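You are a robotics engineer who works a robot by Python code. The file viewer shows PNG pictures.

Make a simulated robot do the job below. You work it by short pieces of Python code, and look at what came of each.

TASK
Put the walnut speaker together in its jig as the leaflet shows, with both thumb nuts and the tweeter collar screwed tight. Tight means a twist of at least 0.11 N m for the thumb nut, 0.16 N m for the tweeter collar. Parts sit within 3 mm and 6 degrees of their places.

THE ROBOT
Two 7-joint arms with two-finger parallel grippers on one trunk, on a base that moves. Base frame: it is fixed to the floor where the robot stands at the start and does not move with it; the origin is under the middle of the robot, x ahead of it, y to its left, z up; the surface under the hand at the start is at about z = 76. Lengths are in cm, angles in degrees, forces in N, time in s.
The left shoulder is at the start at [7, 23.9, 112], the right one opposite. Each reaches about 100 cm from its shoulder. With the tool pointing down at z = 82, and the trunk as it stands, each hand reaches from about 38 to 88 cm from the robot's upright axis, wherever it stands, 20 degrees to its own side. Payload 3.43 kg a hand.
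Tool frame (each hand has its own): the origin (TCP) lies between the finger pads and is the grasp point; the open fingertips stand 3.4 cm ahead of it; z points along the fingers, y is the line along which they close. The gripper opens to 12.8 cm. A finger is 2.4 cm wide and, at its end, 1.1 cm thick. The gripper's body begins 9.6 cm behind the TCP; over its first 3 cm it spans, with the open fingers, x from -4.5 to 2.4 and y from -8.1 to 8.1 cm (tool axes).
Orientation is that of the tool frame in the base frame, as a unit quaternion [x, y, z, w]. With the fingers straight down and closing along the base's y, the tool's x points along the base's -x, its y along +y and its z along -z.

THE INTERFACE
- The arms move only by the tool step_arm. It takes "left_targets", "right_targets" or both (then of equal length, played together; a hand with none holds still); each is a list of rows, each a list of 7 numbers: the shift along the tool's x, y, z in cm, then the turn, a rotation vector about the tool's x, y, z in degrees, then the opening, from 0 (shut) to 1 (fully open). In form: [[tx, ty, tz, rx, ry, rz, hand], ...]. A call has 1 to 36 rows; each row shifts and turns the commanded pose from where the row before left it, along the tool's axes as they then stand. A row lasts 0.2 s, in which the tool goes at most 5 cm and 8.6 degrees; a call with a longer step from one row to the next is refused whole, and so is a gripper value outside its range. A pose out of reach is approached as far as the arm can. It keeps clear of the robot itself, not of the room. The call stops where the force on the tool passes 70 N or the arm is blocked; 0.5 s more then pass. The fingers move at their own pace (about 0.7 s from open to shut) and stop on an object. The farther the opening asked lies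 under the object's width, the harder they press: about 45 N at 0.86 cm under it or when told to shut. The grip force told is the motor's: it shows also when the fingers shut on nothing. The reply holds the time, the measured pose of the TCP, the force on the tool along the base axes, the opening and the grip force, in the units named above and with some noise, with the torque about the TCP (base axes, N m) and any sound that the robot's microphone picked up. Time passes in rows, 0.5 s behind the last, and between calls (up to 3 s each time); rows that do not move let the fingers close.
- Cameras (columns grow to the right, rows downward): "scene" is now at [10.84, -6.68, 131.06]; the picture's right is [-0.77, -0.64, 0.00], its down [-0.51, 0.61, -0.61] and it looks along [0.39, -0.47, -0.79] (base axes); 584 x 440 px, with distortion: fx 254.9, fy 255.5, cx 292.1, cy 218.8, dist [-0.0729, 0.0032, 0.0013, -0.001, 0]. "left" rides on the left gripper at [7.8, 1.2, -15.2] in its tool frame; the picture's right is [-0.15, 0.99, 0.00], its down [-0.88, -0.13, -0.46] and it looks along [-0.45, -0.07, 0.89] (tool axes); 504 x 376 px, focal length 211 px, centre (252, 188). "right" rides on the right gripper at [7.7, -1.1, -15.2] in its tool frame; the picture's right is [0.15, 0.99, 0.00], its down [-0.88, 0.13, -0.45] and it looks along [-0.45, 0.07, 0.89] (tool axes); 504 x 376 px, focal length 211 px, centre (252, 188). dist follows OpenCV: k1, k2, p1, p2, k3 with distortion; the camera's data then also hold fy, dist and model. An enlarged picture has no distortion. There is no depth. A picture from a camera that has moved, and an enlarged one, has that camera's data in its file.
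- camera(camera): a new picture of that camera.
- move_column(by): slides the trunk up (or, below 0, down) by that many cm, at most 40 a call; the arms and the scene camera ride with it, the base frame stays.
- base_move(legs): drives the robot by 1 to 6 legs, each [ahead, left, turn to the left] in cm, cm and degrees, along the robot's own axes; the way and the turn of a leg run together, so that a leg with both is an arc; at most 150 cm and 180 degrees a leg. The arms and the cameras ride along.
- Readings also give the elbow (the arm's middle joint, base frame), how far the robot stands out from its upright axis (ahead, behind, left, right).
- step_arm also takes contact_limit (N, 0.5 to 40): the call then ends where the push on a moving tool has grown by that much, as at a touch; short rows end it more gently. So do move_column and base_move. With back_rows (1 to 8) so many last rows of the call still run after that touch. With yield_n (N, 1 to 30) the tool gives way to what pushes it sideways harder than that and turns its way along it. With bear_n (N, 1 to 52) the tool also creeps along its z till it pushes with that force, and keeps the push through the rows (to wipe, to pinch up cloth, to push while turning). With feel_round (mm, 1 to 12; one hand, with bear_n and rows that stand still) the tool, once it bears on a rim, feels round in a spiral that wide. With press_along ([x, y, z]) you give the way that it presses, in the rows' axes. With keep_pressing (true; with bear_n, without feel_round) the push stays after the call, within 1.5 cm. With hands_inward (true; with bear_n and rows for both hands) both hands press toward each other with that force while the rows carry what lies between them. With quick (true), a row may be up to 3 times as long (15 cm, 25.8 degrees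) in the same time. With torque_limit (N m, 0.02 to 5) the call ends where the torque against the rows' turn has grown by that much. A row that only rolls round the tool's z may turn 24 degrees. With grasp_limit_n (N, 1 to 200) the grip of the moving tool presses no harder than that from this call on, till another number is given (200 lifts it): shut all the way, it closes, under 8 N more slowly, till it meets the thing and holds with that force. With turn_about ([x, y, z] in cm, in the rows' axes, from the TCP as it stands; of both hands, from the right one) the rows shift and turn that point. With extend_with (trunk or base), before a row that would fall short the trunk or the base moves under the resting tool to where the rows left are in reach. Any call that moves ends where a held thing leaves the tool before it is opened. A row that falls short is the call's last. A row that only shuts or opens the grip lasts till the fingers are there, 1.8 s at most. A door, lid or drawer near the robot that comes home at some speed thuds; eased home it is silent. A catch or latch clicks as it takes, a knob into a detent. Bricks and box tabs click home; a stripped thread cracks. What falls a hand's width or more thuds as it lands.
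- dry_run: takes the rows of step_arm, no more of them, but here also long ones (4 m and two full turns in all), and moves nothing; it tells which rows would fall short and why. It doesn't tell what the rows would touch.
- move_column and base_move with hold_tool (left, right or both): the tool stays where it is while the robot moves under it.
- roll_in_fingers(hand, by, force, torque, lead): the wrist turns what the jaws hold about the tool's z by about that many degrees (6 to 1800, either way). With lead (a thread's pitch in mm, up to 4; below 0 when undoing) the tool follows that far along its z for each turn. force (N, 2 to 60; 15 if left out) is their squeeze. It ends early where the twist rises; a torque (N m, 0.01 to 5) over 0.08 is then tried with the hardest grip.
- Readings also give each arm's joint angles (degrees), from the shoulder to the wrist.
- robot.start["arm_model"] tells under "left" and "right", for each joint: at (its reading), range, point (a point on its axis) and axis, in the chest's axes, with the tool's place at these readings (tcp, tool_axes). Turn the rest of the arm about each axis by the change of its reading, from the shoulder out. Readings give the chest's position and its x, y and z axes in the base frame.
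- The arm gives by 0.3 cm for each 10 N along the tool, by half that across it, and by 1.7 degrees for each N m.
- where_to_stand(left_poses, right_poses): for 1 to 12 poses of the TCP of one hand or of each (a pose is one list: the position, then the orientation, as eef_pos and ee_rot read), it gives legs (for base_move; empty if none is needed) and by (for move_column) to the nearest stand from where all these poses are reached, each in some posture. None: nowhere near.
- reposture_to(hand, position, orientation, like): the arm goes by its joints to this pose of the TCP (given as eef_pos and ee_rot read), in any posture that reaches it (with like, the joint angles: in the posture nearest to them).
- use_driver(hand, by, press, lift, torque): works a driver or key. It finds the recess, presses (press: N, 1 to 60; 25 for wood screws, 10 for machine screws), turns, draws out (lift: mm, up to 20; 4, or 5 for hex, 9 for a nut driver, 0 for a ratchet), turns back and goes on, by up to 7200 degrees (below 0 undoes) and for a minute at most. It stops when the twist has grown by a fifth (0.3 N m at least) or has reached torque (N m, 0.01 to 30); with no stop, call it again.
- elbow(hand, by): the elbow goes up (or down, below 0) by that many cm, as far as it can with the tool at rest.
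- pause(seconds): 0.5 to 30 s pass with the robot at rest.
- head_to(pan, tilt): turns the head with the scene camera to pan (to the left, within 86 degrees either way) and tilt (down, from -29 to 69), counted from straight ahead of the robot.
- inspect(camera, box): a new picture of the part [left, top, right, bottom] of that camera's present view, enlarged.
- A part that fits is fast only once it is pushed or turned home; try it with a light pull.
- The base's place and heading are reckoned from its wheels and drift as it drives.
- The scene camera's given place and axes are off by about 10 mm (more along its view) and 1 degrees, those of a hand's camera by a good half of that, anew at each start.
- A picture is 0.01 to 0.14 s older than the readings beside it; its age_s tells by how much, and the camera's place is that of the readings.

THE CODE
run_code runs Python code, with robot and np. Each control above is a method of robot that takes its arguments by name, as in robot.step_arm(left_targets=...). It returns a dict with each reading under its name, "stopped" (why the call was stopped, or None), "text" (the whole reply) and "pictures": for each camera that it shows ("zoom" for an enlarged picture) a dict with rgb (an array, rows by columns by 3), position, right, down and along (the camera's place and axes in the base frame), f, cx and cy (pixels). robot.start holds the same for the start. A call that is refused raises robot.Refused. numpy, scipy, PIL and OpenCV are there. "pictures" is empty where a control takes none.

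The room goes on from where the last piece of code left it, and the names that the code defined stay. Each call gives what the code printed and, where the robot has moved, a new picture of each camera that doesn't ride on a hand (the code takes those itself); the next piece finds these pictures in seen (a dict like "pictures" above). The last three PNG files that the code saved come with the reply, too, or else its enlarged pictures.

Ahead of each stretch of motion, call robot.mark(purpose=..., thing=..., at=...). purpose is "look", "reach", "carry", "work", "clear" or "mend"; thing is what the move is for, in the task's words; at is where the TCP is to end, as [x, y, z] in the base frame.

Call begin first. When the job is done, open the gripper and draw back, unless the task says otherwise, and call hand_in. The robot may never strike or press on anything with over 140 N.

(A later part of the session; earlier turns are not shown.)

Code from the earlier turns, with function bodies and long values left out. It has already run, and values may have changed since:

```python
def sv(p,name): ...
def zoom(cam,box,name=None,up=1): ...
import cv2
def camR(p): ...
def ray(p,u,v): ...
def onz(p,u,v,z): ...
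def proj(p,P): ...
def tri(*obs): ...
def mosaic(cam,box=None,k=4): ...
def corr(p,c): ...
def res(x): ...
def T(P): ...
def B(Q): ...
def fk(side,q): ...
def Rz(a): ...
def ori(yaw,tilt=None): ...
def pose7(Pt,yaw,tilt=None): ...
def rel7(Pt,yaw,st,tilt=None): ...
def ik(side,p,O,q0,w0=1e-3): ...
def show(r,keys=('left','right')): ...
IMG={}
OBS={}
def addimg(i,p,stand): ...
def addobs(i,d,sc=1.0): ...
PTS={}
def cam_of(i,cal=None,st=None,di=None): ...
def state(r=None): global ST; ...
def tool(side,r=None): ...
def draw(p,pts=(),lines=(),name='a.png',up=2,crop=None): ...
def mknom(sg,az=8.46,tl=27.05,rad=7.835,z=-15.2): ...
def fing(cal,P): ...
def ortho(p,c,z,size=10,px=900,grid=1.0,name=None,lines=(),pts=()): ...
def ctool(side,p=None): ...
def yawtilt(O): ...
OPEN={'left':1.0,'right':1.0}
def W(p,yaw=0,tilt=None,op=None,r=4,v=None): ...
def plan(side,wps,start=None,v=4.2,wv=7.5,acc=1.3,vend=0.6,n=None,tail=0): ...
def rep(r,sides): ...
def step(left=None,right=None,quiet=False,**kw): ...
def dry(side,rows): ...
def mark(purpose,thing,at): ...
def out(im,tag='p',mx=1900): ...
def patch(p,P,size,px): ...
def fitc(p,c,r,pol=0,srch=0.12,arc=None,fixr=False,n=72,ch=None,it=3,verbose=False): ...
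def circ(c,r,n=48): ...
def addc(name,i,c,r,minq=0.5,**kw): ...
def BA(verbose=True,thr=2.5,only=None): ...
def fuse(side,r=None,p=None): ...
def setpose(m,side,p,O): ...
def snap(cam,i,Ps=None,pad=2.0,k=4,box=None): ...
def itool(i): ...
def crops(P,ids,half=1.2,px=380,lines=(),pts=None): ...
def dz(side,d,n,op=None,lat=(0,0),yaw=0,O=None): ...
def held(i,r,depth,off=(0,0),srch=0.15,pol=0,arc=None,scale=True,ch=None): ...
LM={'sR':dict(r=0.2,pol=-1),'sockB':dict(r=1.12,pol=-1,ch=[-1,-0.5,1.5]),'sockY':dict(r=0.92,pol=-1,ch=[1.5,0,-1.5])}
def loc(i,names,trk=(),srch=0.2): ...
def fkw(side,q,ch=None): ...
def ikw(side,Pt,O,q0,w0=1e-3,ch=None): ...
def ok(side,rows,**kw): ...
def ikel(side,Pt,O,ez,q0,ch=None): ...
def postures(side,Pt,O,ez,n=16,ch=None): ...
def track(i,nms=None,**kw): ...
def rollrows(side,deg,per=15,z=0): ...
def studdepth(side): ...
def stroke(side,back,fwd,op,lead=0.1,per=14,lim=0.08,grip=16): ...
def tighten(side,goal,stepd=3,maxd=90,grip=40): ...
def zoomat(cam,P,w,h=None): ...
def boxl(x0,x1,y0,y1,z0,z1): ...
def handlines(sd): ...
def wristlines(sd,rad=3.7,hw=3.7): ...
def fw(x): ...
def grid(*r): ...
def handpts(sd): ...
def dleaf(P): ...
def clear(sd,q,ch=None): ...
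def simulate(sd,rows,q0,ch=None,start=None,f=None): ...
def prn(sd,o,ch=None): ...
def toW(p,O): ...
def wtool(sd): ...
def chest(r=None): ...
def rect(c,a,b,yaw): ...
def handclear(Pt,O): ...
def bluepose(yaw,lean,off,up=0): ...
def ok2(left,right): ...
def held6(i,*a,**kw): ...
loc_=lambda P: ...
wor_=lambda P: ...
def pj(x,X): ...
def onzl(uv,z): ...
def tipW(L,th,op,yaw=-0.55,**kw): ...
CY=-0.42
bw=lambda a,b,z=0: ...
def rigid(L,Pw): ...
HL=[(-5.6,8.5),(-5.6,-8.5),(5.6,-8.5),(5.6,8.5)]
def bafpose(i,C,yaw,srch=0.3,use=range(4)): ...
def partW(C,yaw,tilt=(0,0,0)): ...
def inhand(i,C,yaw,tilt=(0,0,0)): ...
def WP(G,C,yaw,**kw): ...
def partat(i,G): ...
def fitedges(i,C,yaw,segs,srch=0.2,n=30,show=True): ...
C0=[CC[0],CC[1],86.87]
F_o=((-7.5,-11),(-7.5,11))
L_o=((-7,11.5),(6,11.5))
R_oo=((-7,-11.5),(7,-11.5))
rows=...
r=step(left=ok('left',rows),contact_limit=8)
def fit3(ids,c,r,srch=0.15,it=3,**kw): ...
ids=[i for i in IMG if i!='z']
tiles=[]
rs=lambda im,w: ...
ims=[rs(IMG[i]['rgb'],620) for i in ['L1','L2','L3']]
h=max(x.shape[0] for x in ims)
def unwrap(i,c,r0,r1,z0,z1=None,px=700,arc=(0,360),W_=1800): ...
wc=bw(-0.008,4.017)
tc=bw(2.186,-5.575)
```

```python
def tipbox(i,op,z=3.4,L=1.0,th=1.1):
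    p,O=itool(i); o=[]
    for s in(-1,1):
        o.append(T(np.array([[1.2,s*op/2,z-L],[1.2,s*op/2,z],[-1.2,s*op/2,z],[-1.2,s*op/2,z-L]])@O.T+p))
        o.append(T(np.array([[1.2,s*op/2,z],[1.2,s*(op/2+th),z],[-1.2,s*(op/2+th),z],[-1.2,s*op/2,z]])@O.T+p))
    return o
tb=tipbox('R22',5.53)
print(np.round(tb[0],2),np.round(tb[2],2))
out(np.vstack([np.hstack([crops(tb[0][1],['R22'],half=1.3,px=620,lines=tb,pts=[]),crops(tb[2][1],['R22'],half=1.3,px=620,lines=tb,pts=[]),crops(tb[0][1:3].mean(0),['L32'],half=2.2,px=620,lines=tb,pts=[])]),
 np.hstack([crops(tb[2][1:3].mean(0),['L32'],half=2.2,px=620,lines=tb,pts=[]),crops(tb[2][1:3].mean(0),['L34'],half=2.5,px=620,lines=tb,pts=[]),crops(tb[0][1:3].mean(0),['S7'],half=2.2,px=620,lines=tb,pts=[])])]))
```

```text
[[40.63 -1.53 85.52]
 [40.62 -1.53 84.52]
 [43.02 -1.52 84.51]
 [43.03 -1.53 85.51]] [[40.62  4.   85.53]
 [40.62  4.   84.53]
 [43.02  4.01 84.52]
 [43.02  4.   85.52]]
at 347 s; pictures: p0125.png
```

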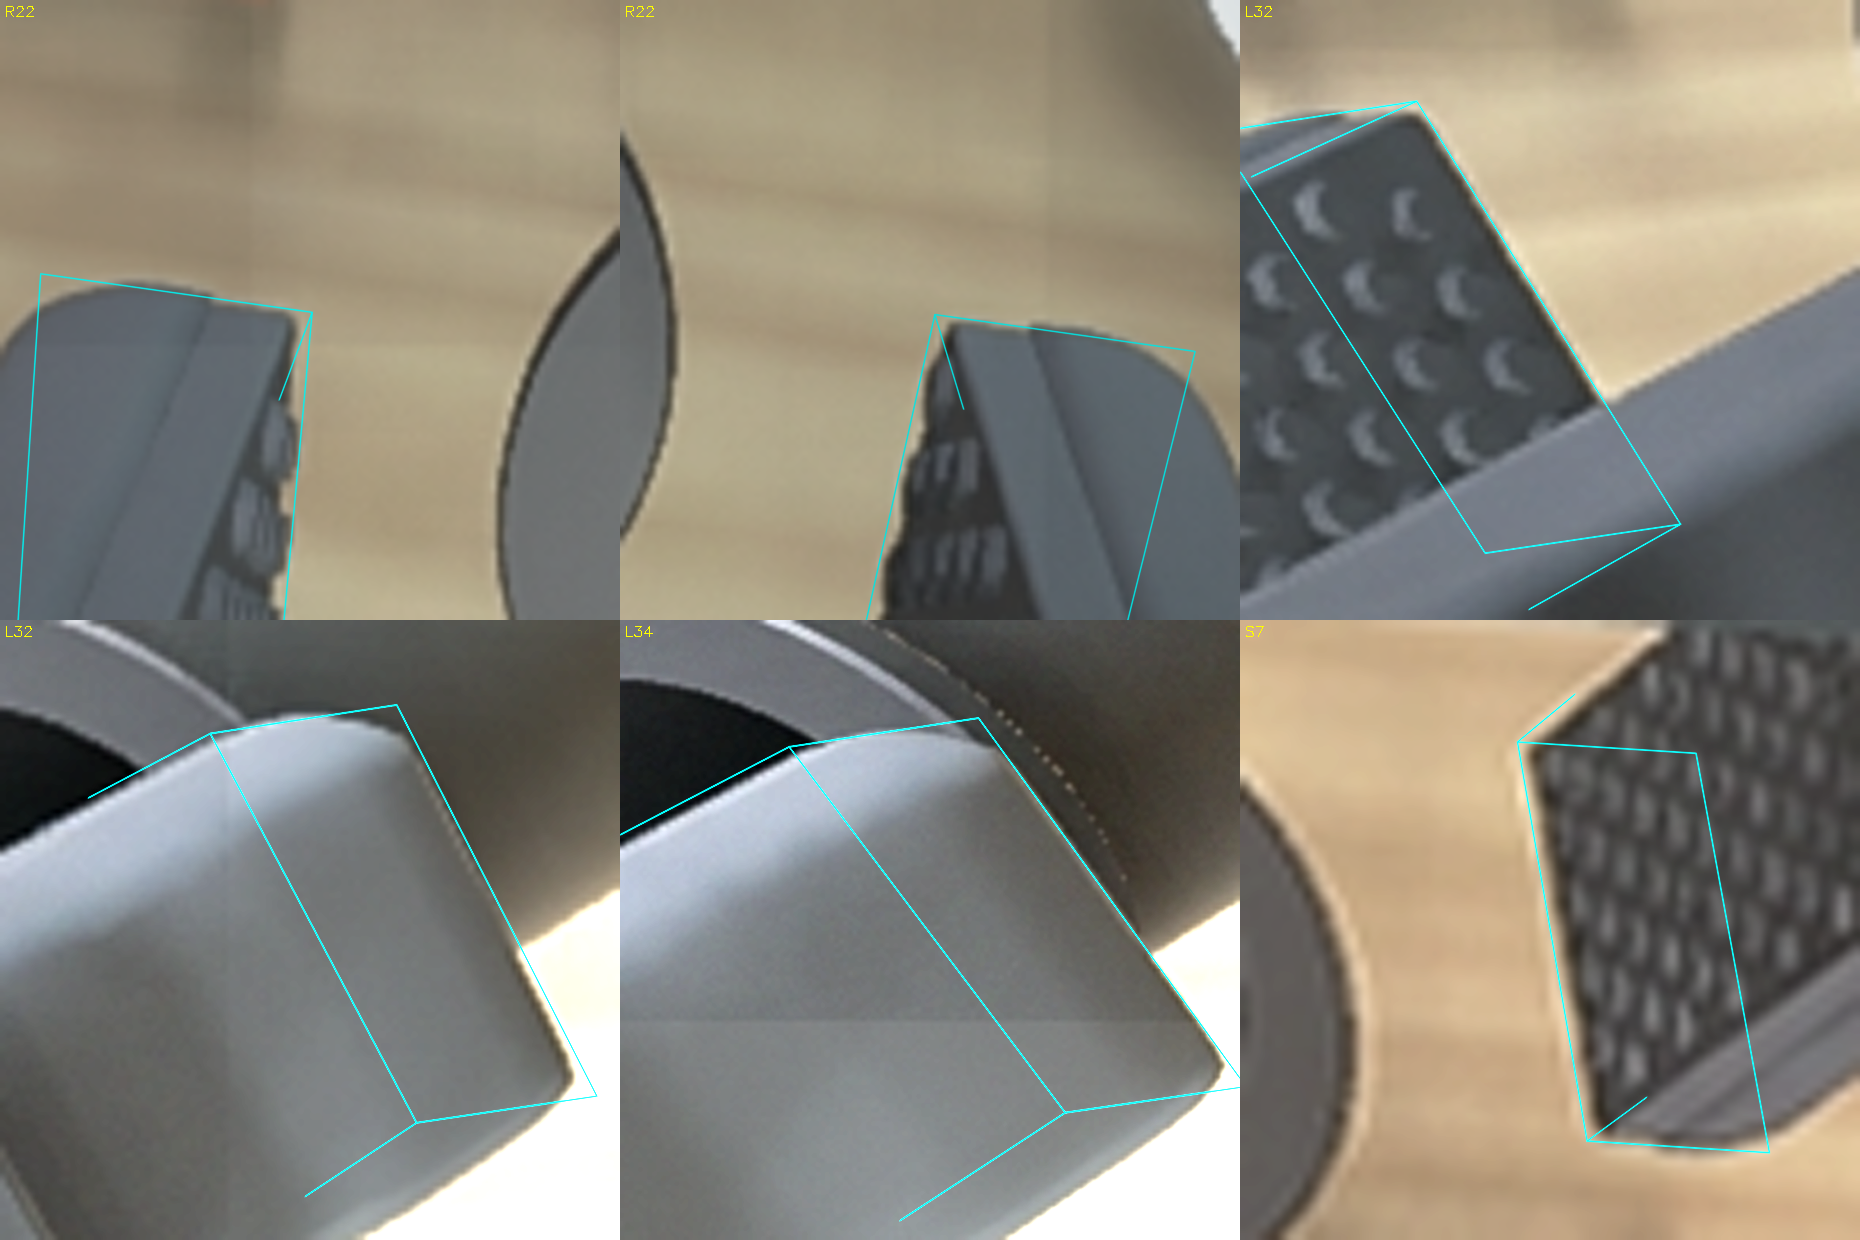

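```python
LM['tubeT']=dict(r=1.29,pol=1)
pR,OR=itool('R22'); print(T(pR),T(itool('R23')[0]),held('R22',1.29,4.8,pol=1)[0])
OPEN['left']=5.5/12.8
L_=[[0,0,0,0,0,0,5.5/12.8]]+plan('left',[W((39.0,26.15,93.2),-21.4,r=2),W((53,45,95),55,op=11,r=6),W((61.0,53.8,91),88,op=12.2,r=3),W((61.29,54.0,86.6),90,op=12.2)],start=itool('L39'))
prn('left',simulate('left',L_,r['left_joint angles']))
R_=plan('right',[W((41.83,1.23,86.28),0,op=5.0)],start=itool('R22'),n=5)
R_=[[0,0,0,0,0,0,OPEN['right']]]*(len(L_)-len(R_))+R_
ok2(L_,R_)
```

```text
held [-4.0e-03 -1.5e-02 -4.8e+00] r 1.289 q 1.0 scaled [ 3.000e-03 -1.500e-02 -4.817e+00]
[41.83109282  1.23343454 87.92361915] [41.84757902  1.09801132 87.90494466] [ 2.74953381e-03 -1.46852958e-02 -4.81680424e+00]
[38.7 26.3 89.6] [73, 12, -117, 129, -123, 78, -76] 0.0 [ 55.  55. 122.] [36.7 23.2 44.7 45.3]
[38.8 26.3 91. ] [75, 12, -116, 130, -121, 79, -75] 0.0 [ 56.  54. 123.] [37.1 23.7 44.7 45.3]
[39.2 26.9 93. ] [77, 13, -115, 132, -119, 79, -75] 0.0 [ 56.  55. 124.] [37.  24.3 44.3 44.8]
[40.2 28.2 93.4] [77, 16, -113, 132, -118, 80, -70] 0.0 [ 56.  57. 125.] [35.4 23.8 43.4 43.8]
[41.5 30.  93.6] [77, 20, -113, 133, -118, 80, -67] 0.0 [ 55.  60. 125.] [33.4 23.2 42.3 42.5]
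[42.8 31.8 93.8] [77, 23, -112, 133, -118, 79, -63] 0.0 [ 54.  63. 125.] [31.4 23.1 41.2 41.2]
[44.1 33.6 94. ] [77, 27, -111, 132, -117, 79, -60] 0.0 [ 54.  65. 125.] [29.5 23.3 39.6 39.9]
[45.4 35.3 94.1] [77, 30, -110, 132, -117, 79, -57] 0.0 [ 53.  67. 126.] [27.6 23.9 38.1 38.5]
[46.7 37.1 94.3] [77, 33, -109, 131, -116, 78, -54] 0.0 [ 52.  70. 126.] [25.8 24.5 36.7 37.2]
[48.1 38.9 94.5] [77, 36, -108, 130, -115, 78, -51] 0.0 [ 51.  72. 126.] [24.1 25.  35.  35.9]
[49.4 40.7 94.6] [77, 39, -107, 129, -114, 77, -48] 0.0 [ 49.  73. 127.] [22.4 25.2 33.2 34.6]
[50.7 42.4 94.7] [77, 42, -106, 128, -113, 77, -45] 0.0 [ 48.  75. 127.] [20.7 25.  31.4 33.3]
[52.  44.1 94.6] [77, 44, -105, 126, -112, 76, -42] 0.0 [ 47.  76. 127.] [19.  24.5 29.7 31.9]
[53.5 46.  94.3] [77, 46, -105, 124, -112, 75, -39] 0.0 [ 46.  78. 127.] [17.1 23.4 27.9 30.4]
[55.2 48.  93.8] [76, 48, -104, 121, -111, 74, -37] 0.0 [ 45.  79. 127.] [14.1 21.7 26.1 28.7]
[57.  49.9 93. ] [76, 50, -103, 117, -110, 73, -35] 0.0 [ 45.  79. 127.] [11.2 19.5 24.3 27. ]
[58.7 51.8 92.1] [75, 51, -103, 113, -109, 72, -32] 0.0 [ 44.  80. 127.] [ 8.4 17.  22.7 25.3]
[60.  53.2 91.2] [74, 51, -102, 110, -109, 71, -30] 0.0 [ 44.  80. 127.] [ 6.5 15.  21.6 24. ]
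[60.8 54.1 89.5] [73, 51, -102, 107, -109, 69, -29] 0.0 [ 43.  80. 126.] [ 4.9 13.1 20.9 23.2]
[61.  54.2 87.7] [71, 50, -103, 105, -110, 67, -29] 0.0 [ 44.  80. 125.] [ 4.3 11.9 20.7 23. ]
[61.  54.2 86.7] [70, 50, -103, 104, -111, 67, -29] 0.0 [ 44.  80. 125.] [ 4.  11.3 20.7 22.9]
at 347 s; pictures: scene
```

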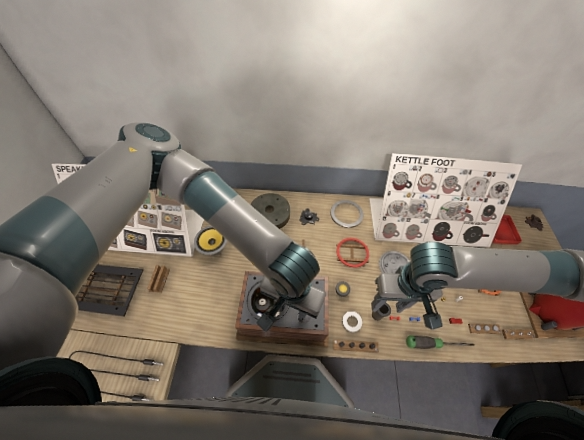

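```python
mark('reach','woofer',(61.29,54.0,84.6))
r=step(left=L_,right=R_)
snap('left','L40'); snap('right','R24'); snap('scene','S13',box=[200,200,400,365])
for i in ['L40','R24','S13']: print(track(i,srch=0.4))
BA(only=['L40','R24','S13'])
for i in ['L40','R24']: print(T(itool(i)[0]),yawtilt(itool(i)[1]))
held('R24',1.29,3.15,pol=1)
BCf,BYf=bafpose('S13',np.array([41.41,28.45,86.9]),-0.4); fitedges('S13',C0,CY,[F_o,L_o,R_oo,((7.5,-10),(7.5,10))])
out(IMG['L40']); out(IMG['R24']); out(IMG['S13'])
```

```text
t 352.7 stopped: None ["left joints allow a turn about the tool's z of: [150.0, -210.0]", "right joints allow a turn about the tool's z of: [130.0, -280.0]"] chest z 135.8
  left [61.69 53.76 86.67] yaw 89.70 tilt [ 0.13 -0.08] eef [61.55 53.86 86.64] F [-0.5  0.3  0.8] M [0.01 0.01 0.  ] op 12.22 g 0.1 q [70, 50, -102, 104, -111, 67, -28] elb [ 44.  79. 125.]
  right [42.01  1.22 86.4 ] yaw -0.16 tilt [ 0.18 -0.22] eef [41.97  1.01 86.33] F [0.  0.4 0.2] M [-0.   -0.02 -0.06] op 5.04 g 0.0 q [53, 53, -97, 132, 48, -79, 84] elb [ 35. -31. 118.]
[('k5', 0.99, 0.03, -0.01)]
[('jsR', 0.99, -0.06, -0.02), ('ps2', 0.98, -0.09, -0.01), ('wh', 0.99, -0.11, -0.11)]
[('conn', 0.96, 0.07, 0.02), ('k1', 0.99, 0.02, 0.01), ('k2', 0.99, 0.03, -0.01), ('k4', 1.0, 0.01, 0.02), ('k5', 0.99, 0.03, 0.01), ('ps1', 1.0, 0.0, -0.02), ('ps2', 0.96, 0.04, -0.02), ('dome', 0.99, -0.02, 0.04), ('nutL2', 1.0, 0.0, 0.02), ('yelT2', 0.9, 0.03, -0.03)]
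scene [ 0.206 -0.188  1.484 -0.27   0.514 -0.208] sd [0.06 0.08 0.06 0.05 0.05 0.04]
left [ 0.054  0.083  0.08  -0.37   0.202  0.293] sd [0.02 0.03 0.05 0.04 0.04 0.04]
right [ 0.295 -0.351 -0.595  0.345 -0.092 -0.125] sd [0.03 0.03 0.05 0.05 0.04 0.04]
stands {0: array([-0.42, -0.1 , -0.23]), 2: array([ 0.02, -0.1 ,  0.05]), 3: array([-0.21, -0.14,  0.12]), 4: array([-0.19,  0.16,  0.17])} rms 0.51
L40 1 [ 0.01 -0.02 -0.    0.01  0.    0.01] []
R24 3 [ 0.06  0.01  0.05 -0.01  0.03  0.04] []
S13 10 [ 0.   -0.   -0.01 -0.    0.01  0.01] []
[61.20868749 53.90921043 86.64618887] (np.float64(89.8190739429795), array([ 0.04299198, -0.0867855 ,  0.        ]))
[41.77586709  1.23564738 86.32412599] (np.float64(0.040914113633582494), array([ 0.16177537, -0.16072051,  0.        ]))
held [ 0.035 -0.014 -3.15 ] r 1.287 q 1.0 scaled [ 0.055 -0.011 -3.193]
  hole 0 [35.877 36.997 86.9  ] 0.392 1.0
  hole 1 [35.719 20.003 86.9  ] 0.387 1.0
  hole 2 [46.916 19.894 86.9  ] 0.386 1.0
  hole 3 [47.079 36.892 86.9  ] 0.384 1.0
 centre [41.398 28.446] yaw -0.54 scale 0.9999 [[-0.0, -0.0], [0.0, 0.0], [-0.0, 0.0], [0.0, -0.0]]
S13 centre [41.413 28.472 86.87 ] yaw -0.38 res [(-0.01, 0.01), (-0.01, 0.02), (-0.016, 0.03), (-0.05, 0.04)]
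at 353 s; pictures: scene, p0126.png, p0127.png, p0128.png
```

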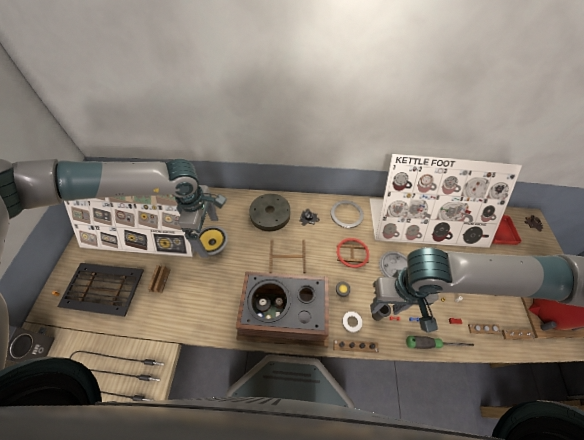

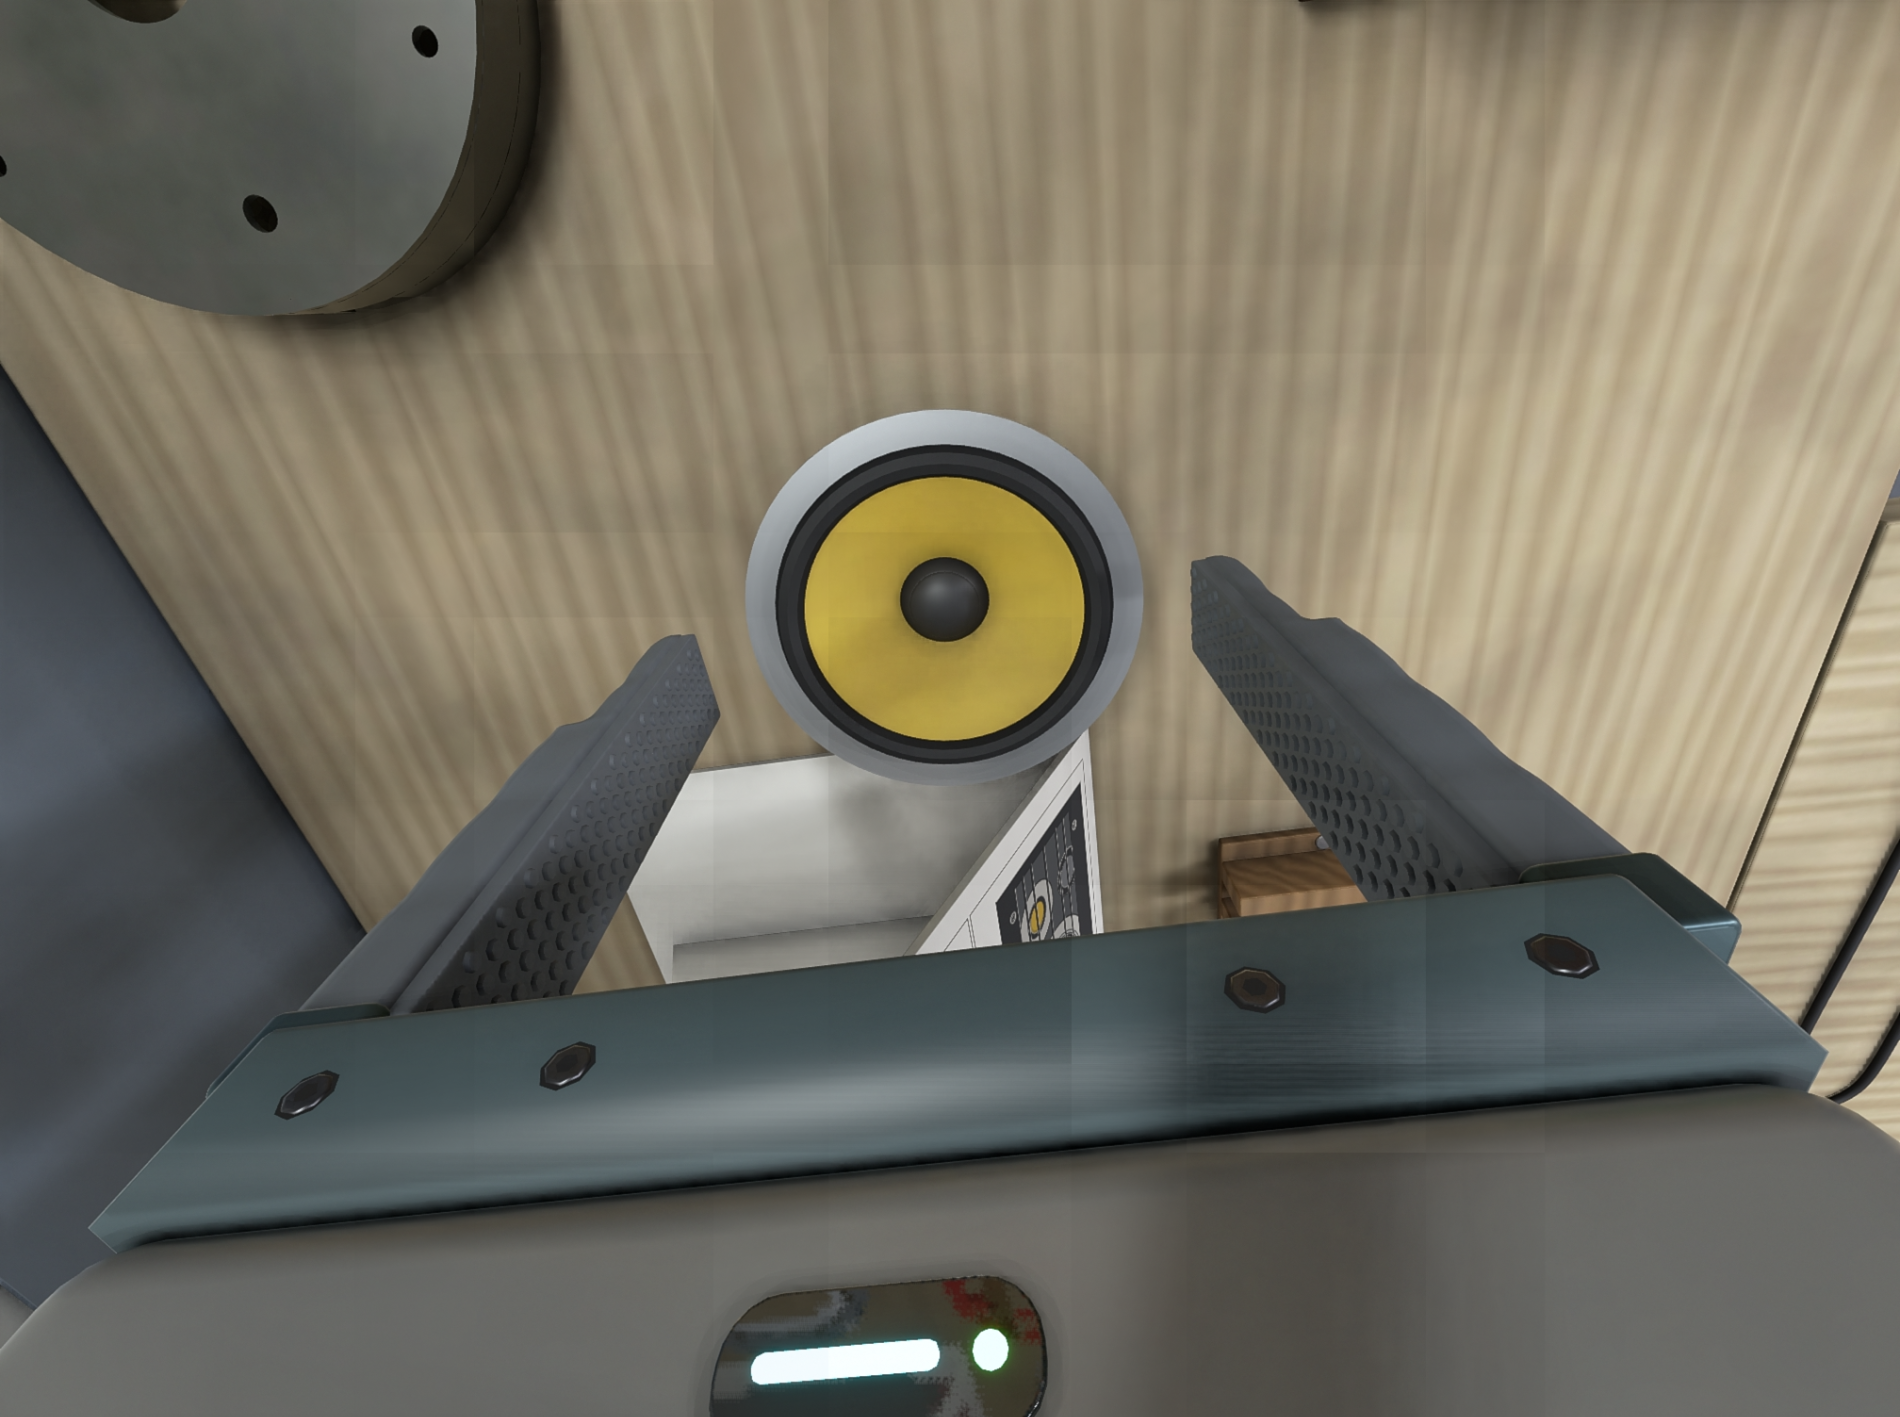

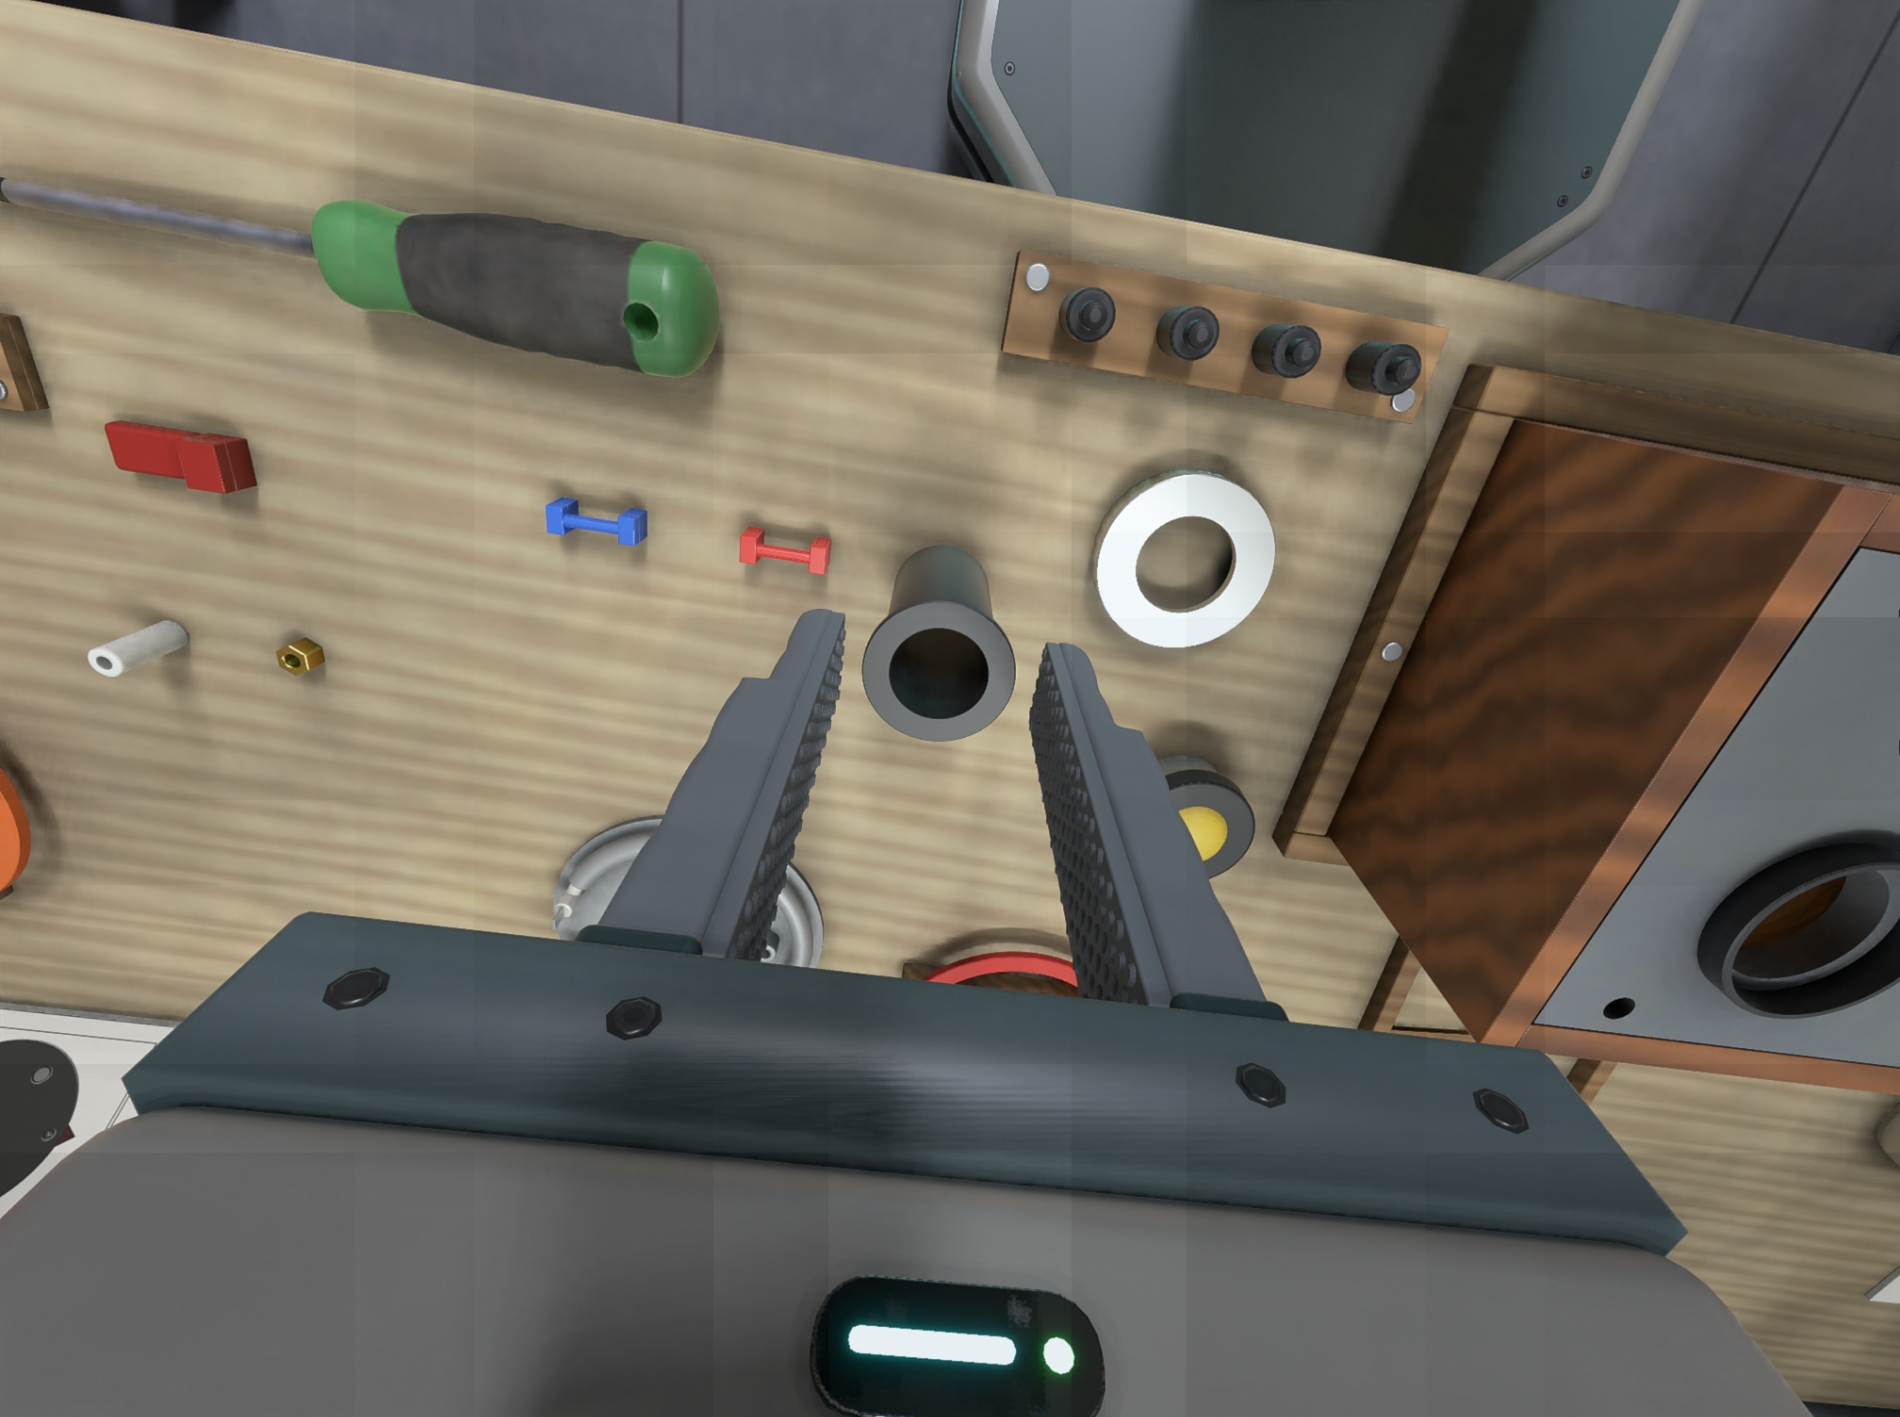

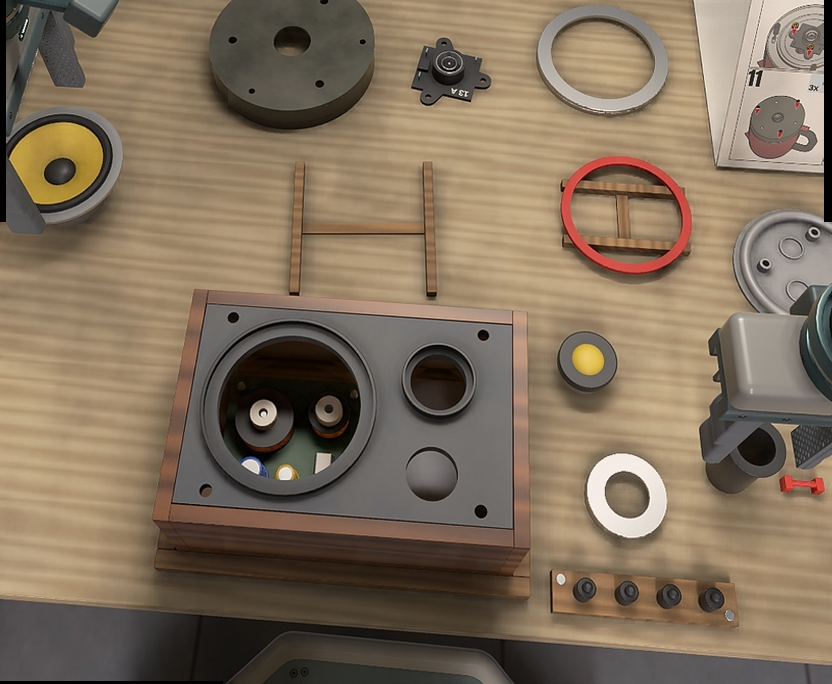

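```python
BC=np.array([41.395,28.44,86.9]); BY=-0.54
for k,n in enumerate(['hFL','hFR','hBR','hBL']):
    LM[n]=dict(r=0.39); PTS[n]=B(bw(*HL[k]))
    for i in ['S13','S12','L39']: addc(n,i,bw(*HL[k]),0.39,srch=0.12,minq=0.8)
addc('hBR','R24',bw(*HL[2]),0.39,srch=0.15,minq=0.8)
BA(verbose=False); print([T(PTS[n]).round(2) for n in ['hFL','hFR','hBR','hBL']])
mark('reach','port tube',(41.83,1.23,86.27))
r=step(right=dz('right',0.05,1,lat=(0.04,0))+[[0]*7],grasp_limit_n=25)
assert 3.6<r['right_opening']<4.2
snap('right','R25'); print(track('R25',['jsR','ps2','wh'])); BA(verbose=False); held('R25',1.29,3.15,pol=1)
PH=bw(-3.61,-5.37); print(PH)
rows=ok('right',plan('right',[W((41.6,1.8,93),0,r=4),W((39.5,9,99.5),0,r=5),W((37.9,20,99.2),0,r=2),W((PH[0],PH[1],97.7),0)],start=itool('R25'),v=3.6))
prn('right',simulate('right',rows,r['right_joint angles']))
```

```text
hFL S13 [35.877 36.999 86.9  ] 0.392 0.99
hFL S12 [35.882 36.994 86.9  ] 0.392 1.0
hFL L39 [35.874 36.969 86.9  ] 0.394 1.0
hFR S13 [35.717 20.001 86.9  ] 0.387 1.0
hFR S12 [35.72 20.   86.9 ] 0.387 1.0
hFR L39 [35.707 19.948 86.9  ] 0.39 1.0
hBR S13 [46.916 19.894 86.9  ] 0.385 0.99
hBR S12 [46.918 19.889 86.9  ] 0.385 1.0
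hBR L39 [46.917 19.838 86.9  ] 0.387 0.4
hBL S13 [47.077 36.892 86.9  ] 0.385 1.0
hBL S12 [47.08  36.889 86.9  ] 0.386 0.99
hBL L39 [47.107 36.866 86.9  ] 0.39 1.0
hBR R24 [46.941 19.949 86.9  ] 0.384 1.0
[array([35.89, 37.01, 86.82]), array([35.69, 20.01, 87.  ]), array([46.9 , 19.89, 86.94]), array([47.07, 36.86, 86.94])]
t 353.5 stopped: None ["right joints allow a turn about the tool's z of: [130.0, -280.0]"] chest z 135.79
  right [42.01  1.2  86.34] yaw -0.17 tilt [ 0.18 -0.11] eef [41.96  1.1  86.3 ] F [-0.3  0.2  0.2] M [-0.02  0.03 -0.01] op 3.87 g 15.5 q [53, 53, -97, 132, 48, -79, 84] elb [ 35. -31. 118.]
[('jsR', 0.99, -0.0, 0.02), ('ps2', 0.98, -0.04, 0.02), ('wh', 0.99, -0.08, -0.11)]
held [ 0.056  0.009 -3.15 ] r 1.291 q 1.0 scaled [ 0.049  0.009 -3.133]
[37.73455002 23.10426144 86.9       ]
Traceback (most recent call last):
  File "code141", line 12, in <module>
    rows=ok('right',plan('right',[W((41.6,1.8,93),0,r=4),W((39.5,9,99.5),0,r=5),W((37.9,20,99.2),0,r=2),W((PH[0],PH[1],97.7),0)],start=itool('R25'),v=3.6))
  File "code44", line 18, in ok
    if not t.startswith('every row is in reach'): raise RuntimeError(t)
                                                  ^^^^^^^^^^^^^^^^^^^^^
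RuntimeError: right hand would fall short: row 5 (row 5: joint 4 at its end (1 is at the shoulder); short by 1.2 cm and 0.0 degrees; another posture of the arm reaches the last pose; with extend_with the robot looks for a place from which the rows are in reach)
at 354 s; pictures: scene, 1842_zoom.png, 1843_zoom.png, 1844_zoom.png
```

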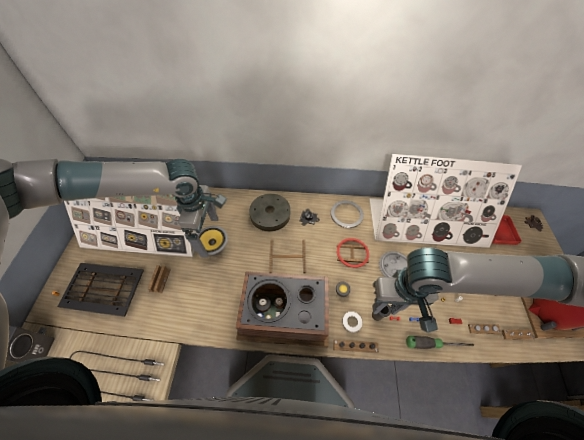

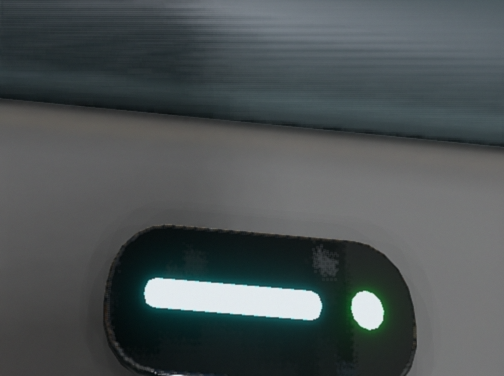

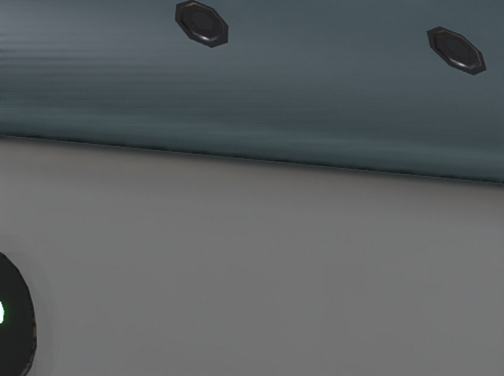

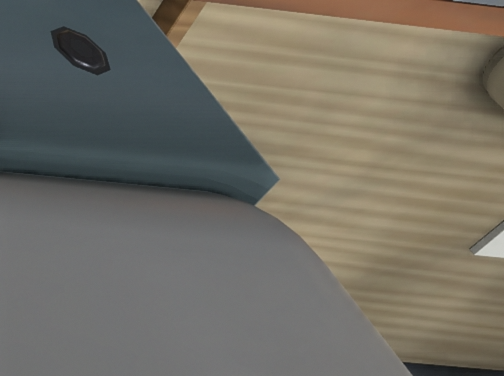

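```python
rows=ok('right',plan('right',[W((42.2,1.5,90.5),0,r=3),W((46,9,98.9),0,r=5),W((40,20,99.0),0,r=2),W((PH[0]-0.05,PH[1],97.7),0)],start=itool('R25'),v=3.6))
prn('right',simulate('right',rows,r['right_joint angles']))
mark('carry','port tube',(PH[0],PH[1],90.33))
r=step(right=rows)
snap('right','R26'); snap('scene','S14',box=[200,200,400,365])
print(track('S14',['k1','k2','k4','k5','ps1','ps2','dome','conn']))
p=loc('R26',['hFL','hFR','hBR','hBL'],trk=['ps1','ps2','dome']); held('R26',1.29,3.13,pol=1); out(IMG['R26']); out(IMG['S14'])
```

```text
[41.7  1.4 87.9] [54, 53, -97, 134, 49, -81, 84] 0.0 [ 36. -31. 119.] [56.8 63.  42.3 42.3]
[42.2  1.9 90.6] [57, 53, -95, 136, 53, -83, 85] 0.0 [ 37. -31. 120.] [56.7 62.9 41.9 41.8]
[43.2  3.9 93.4] [60, 50, -93, 137, 57, -87, 88] 0.0 [ 39. -29. 121.] [55.1 61.5 40.9 40.8]
[44.3  6.2 95.9] [63, 46, -92, 137, 62, -90, 90] 0.0 [ 42. -27. 121.] [53.2 59.7 39.7 39.7]
[44.8  8.9 98.1] [65, 41, -90, 137, 65, -93, 94] 0.0 [ 44. -25. 122.] [51.  57.7 39.2 39.2]
[44.  12.2 99.1] [66, 36, -90, 138, 66, -95, 100] 0.0 [ 47. -21. 121.] [48.8 55.7 40.  40. ]
[42.3 15.4 99.2] [65, 30, -90, 139, 66, -98, 106] 0.0 [ 48. -18. 120.] [47.  54.1 41.7 41.7]
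[40.6 18.5 99.2] [64, 24, -91, 139, 66, -100, 111] 0.0 [ 50. -14. 118.] [45.  52.6 43.4 43.3]
[39.2 20.9 98.8] [63, 20, -92, 138, 65, -102, 115] 0.0 [ 50. -10. 117.] [43.6 51.6 44.9 44.8]
[38.1 22.4 98.2] [62, 17, -93, 138, 64, -102, 117] 0.0 [ 50.  -8. 116.] [42.7 51.  46.  45.9]
[37.5 23.2 97.9] [62, 15, -93, 137, 63, -103, 118] 0.0 [ 50.  -7. 116.] [42.3 50.7 46.6 46.5]
t 356.2 stopped: None ["right joints allow a turn about the tool's z of: [60.0, -340.0]"] chest z 135.44
  right [38.26 23.19 97.54] yaw -0.29 tilt [-0.09 -0.05] eef [38.12 23.09 97.54] F [ 1.3 -0.7  0.1] M [ 0.01 -0.02  0.01] op 3.82 g 21.8 q [64, 15, -96, 137, 64, -100, 119] elb [ 51.  -8. 117.]
[('k1', 1.0, 0.01, 0.02), ('k2', 0.99, 0.02, -0.0), ('k4', 1.0, 0.0, 0.02), ('k5', 1.0, 0.02, 0.01), ('ps1', 1.0, -0.0, -0.02), ('ps2', 0.98, 0.05, -0.03), ('conn', 0.97, 0.06, 0.02)]
hFL R26 [35.919 37.079 86.823] 0.386 1.0
hFR R26 [35.715 20.067 86.999] 0.383 1.0
hBR R26 [46.88  20.008 86.946] 0.35 0.54
hBL R26 [47.066 36.917 86.942] 0.377 0.99
[('ps1', 0.98, 0.08, -0.01), ('dome', 0.98, 0.04, 0.05)]
R26 tool [37.857 23.13  97.579] -0.07 [-0.09  0.03  0.  ] DIM [-0.04 -0.01 -0.05  0.   -0.02  0.  ]
held [ 0.042 -0.005 -3.13 ] r 1.287 q 1.0 scaled [ 5.900e-02 -3.000e-03 -3.168e+00]
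at 356 s; pictures: scene, p0129.png, p0130.png
```

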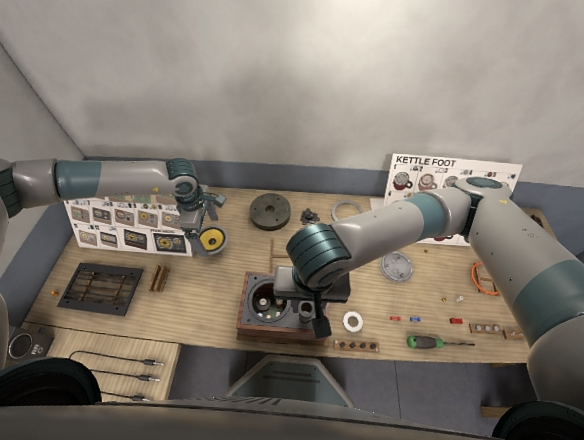

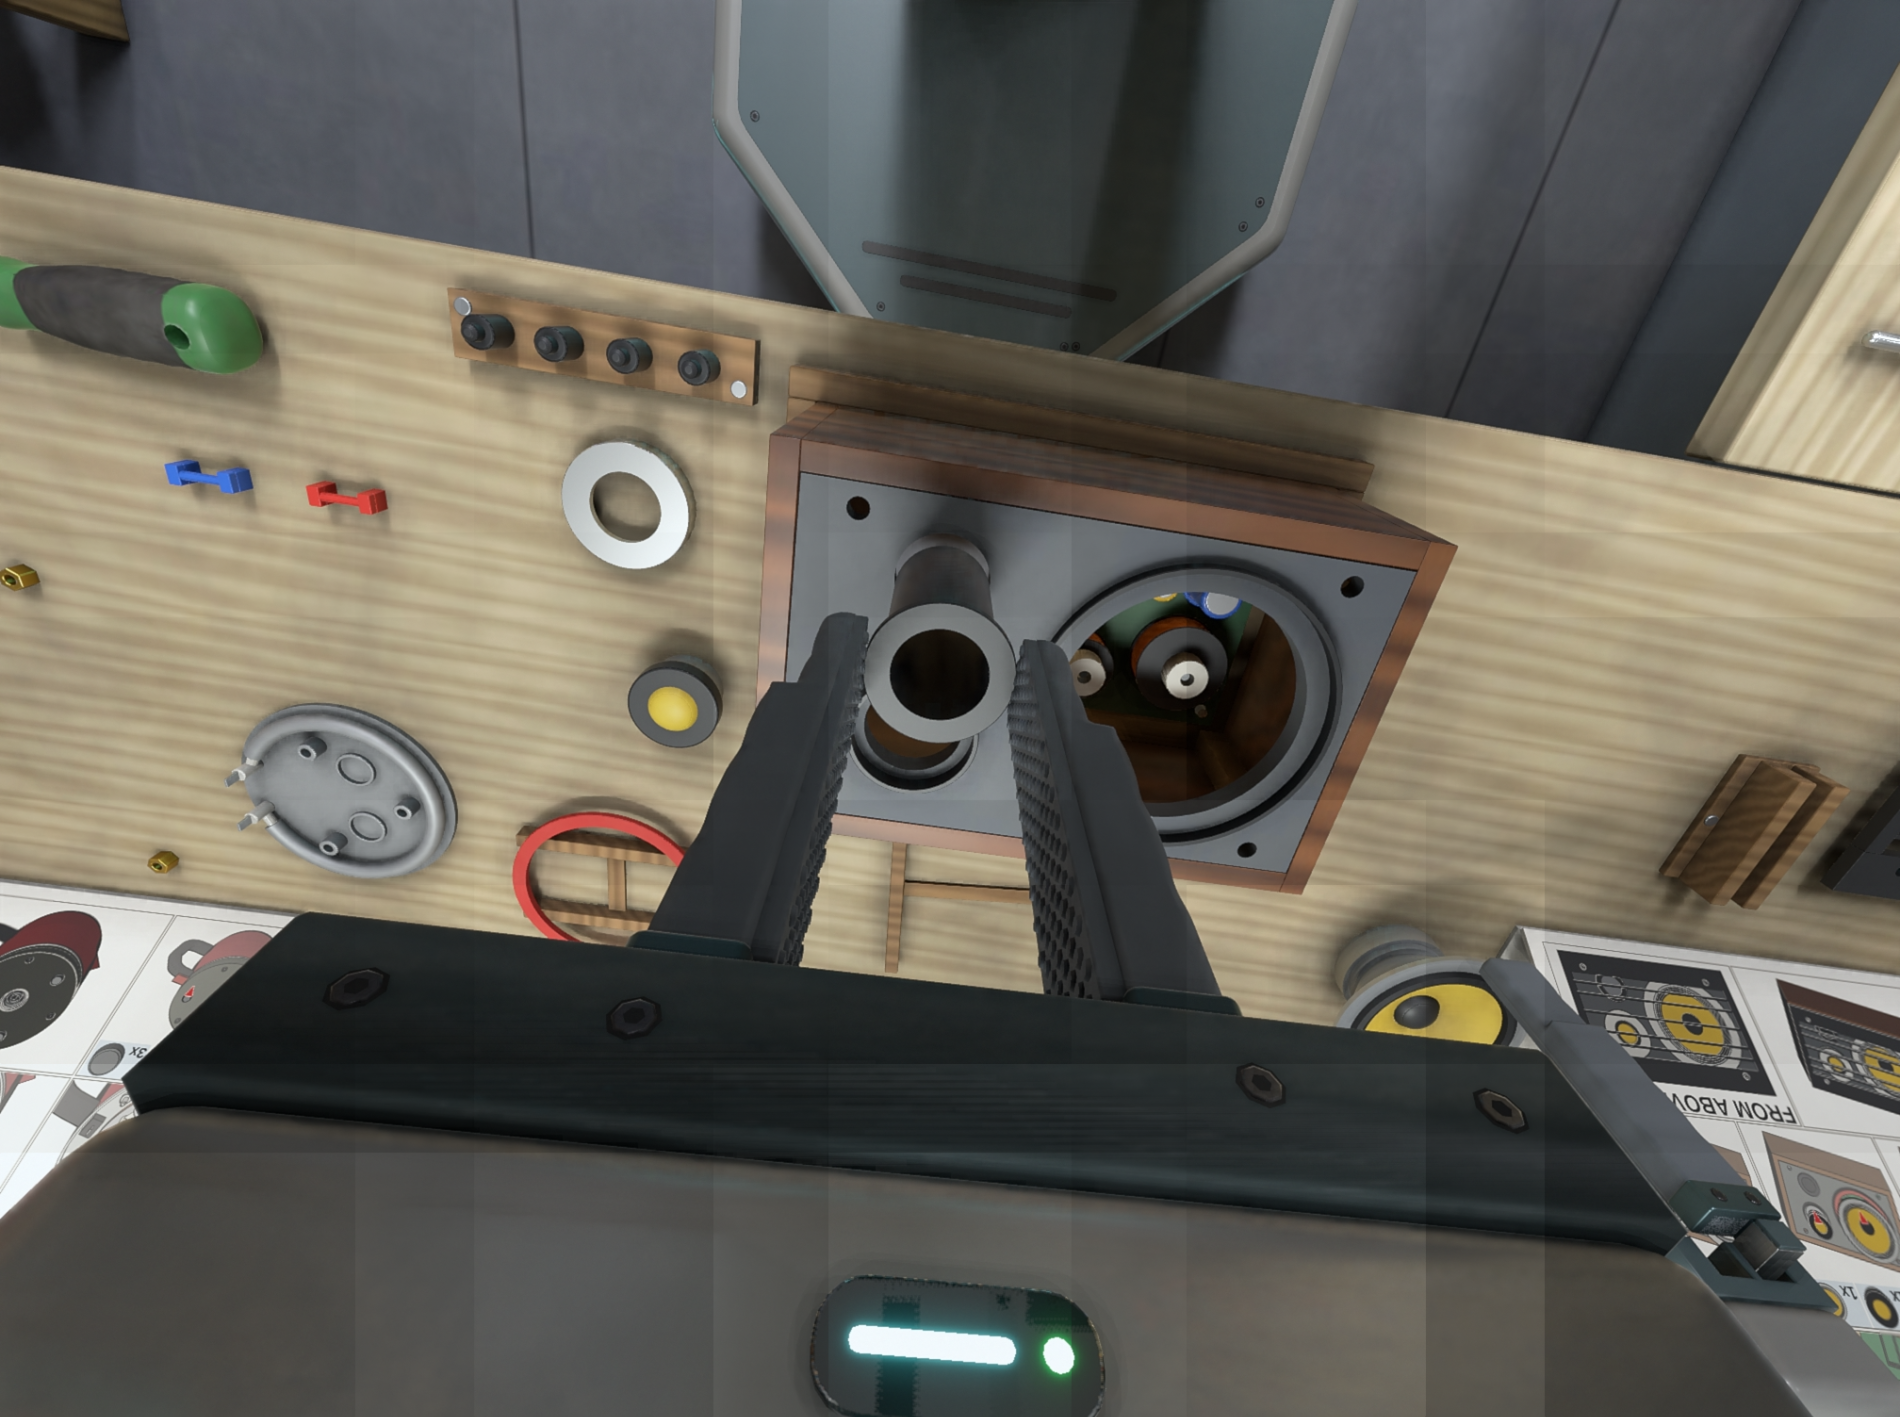

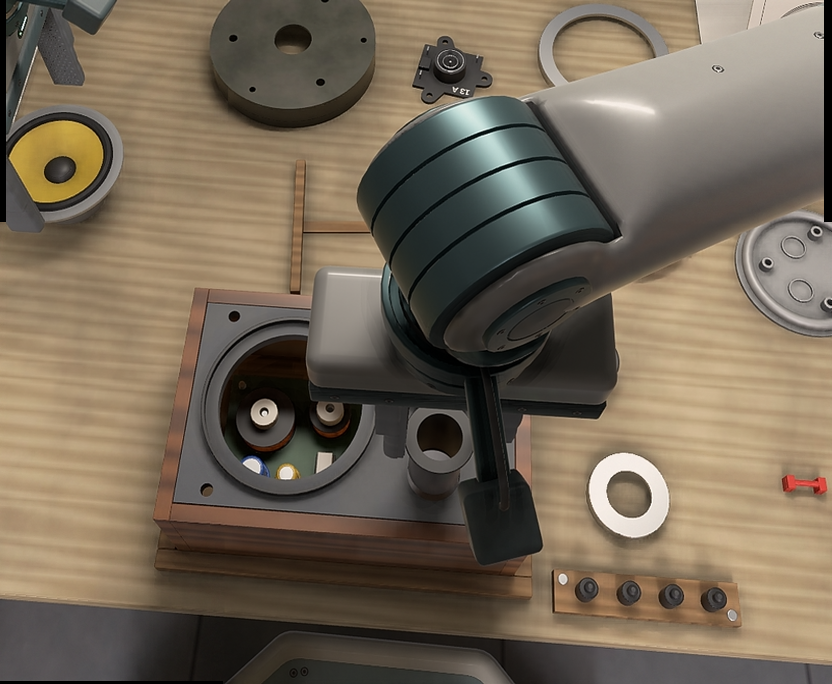

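```python
OBS['hBR'].pop('R26',None); BA(verbose=False)
c=cam_of('R26'); p,O=itool('R26'); p=T(p); print(p)
print('hole',fitc(c,PH,1.63,srch=0.1,arc=(100,260),fixr=True))
zb=p[2]-3.15-7.2
print('bottom',fitc(c,(p[0]+0.05,p[1],zb),1.55,srch=0.1,arc=(100,260)))
out(np.hstack([crops(PH,['R26'],half=2.5,px=900,lines=[circ(PH,1.63),circ((p[0]+0.05,p[1],zb),1.55)],pts=[]),crops(PH,['R26'],half=2.5,px=900,pts=[])]))
```

```text
[37.85715739 23.13585091 97.5710037 ]
hole (array([37.73275802, 23.08557315, 86.9       ]), 1.63, 0.8055555555555556)
bottom (array([38.07456697, 23.1255142 , 87.2210037 ]), np.float64(1.6270683353722362), 0.9027777777777778)
at 356 s; pictures: p0131.png
```

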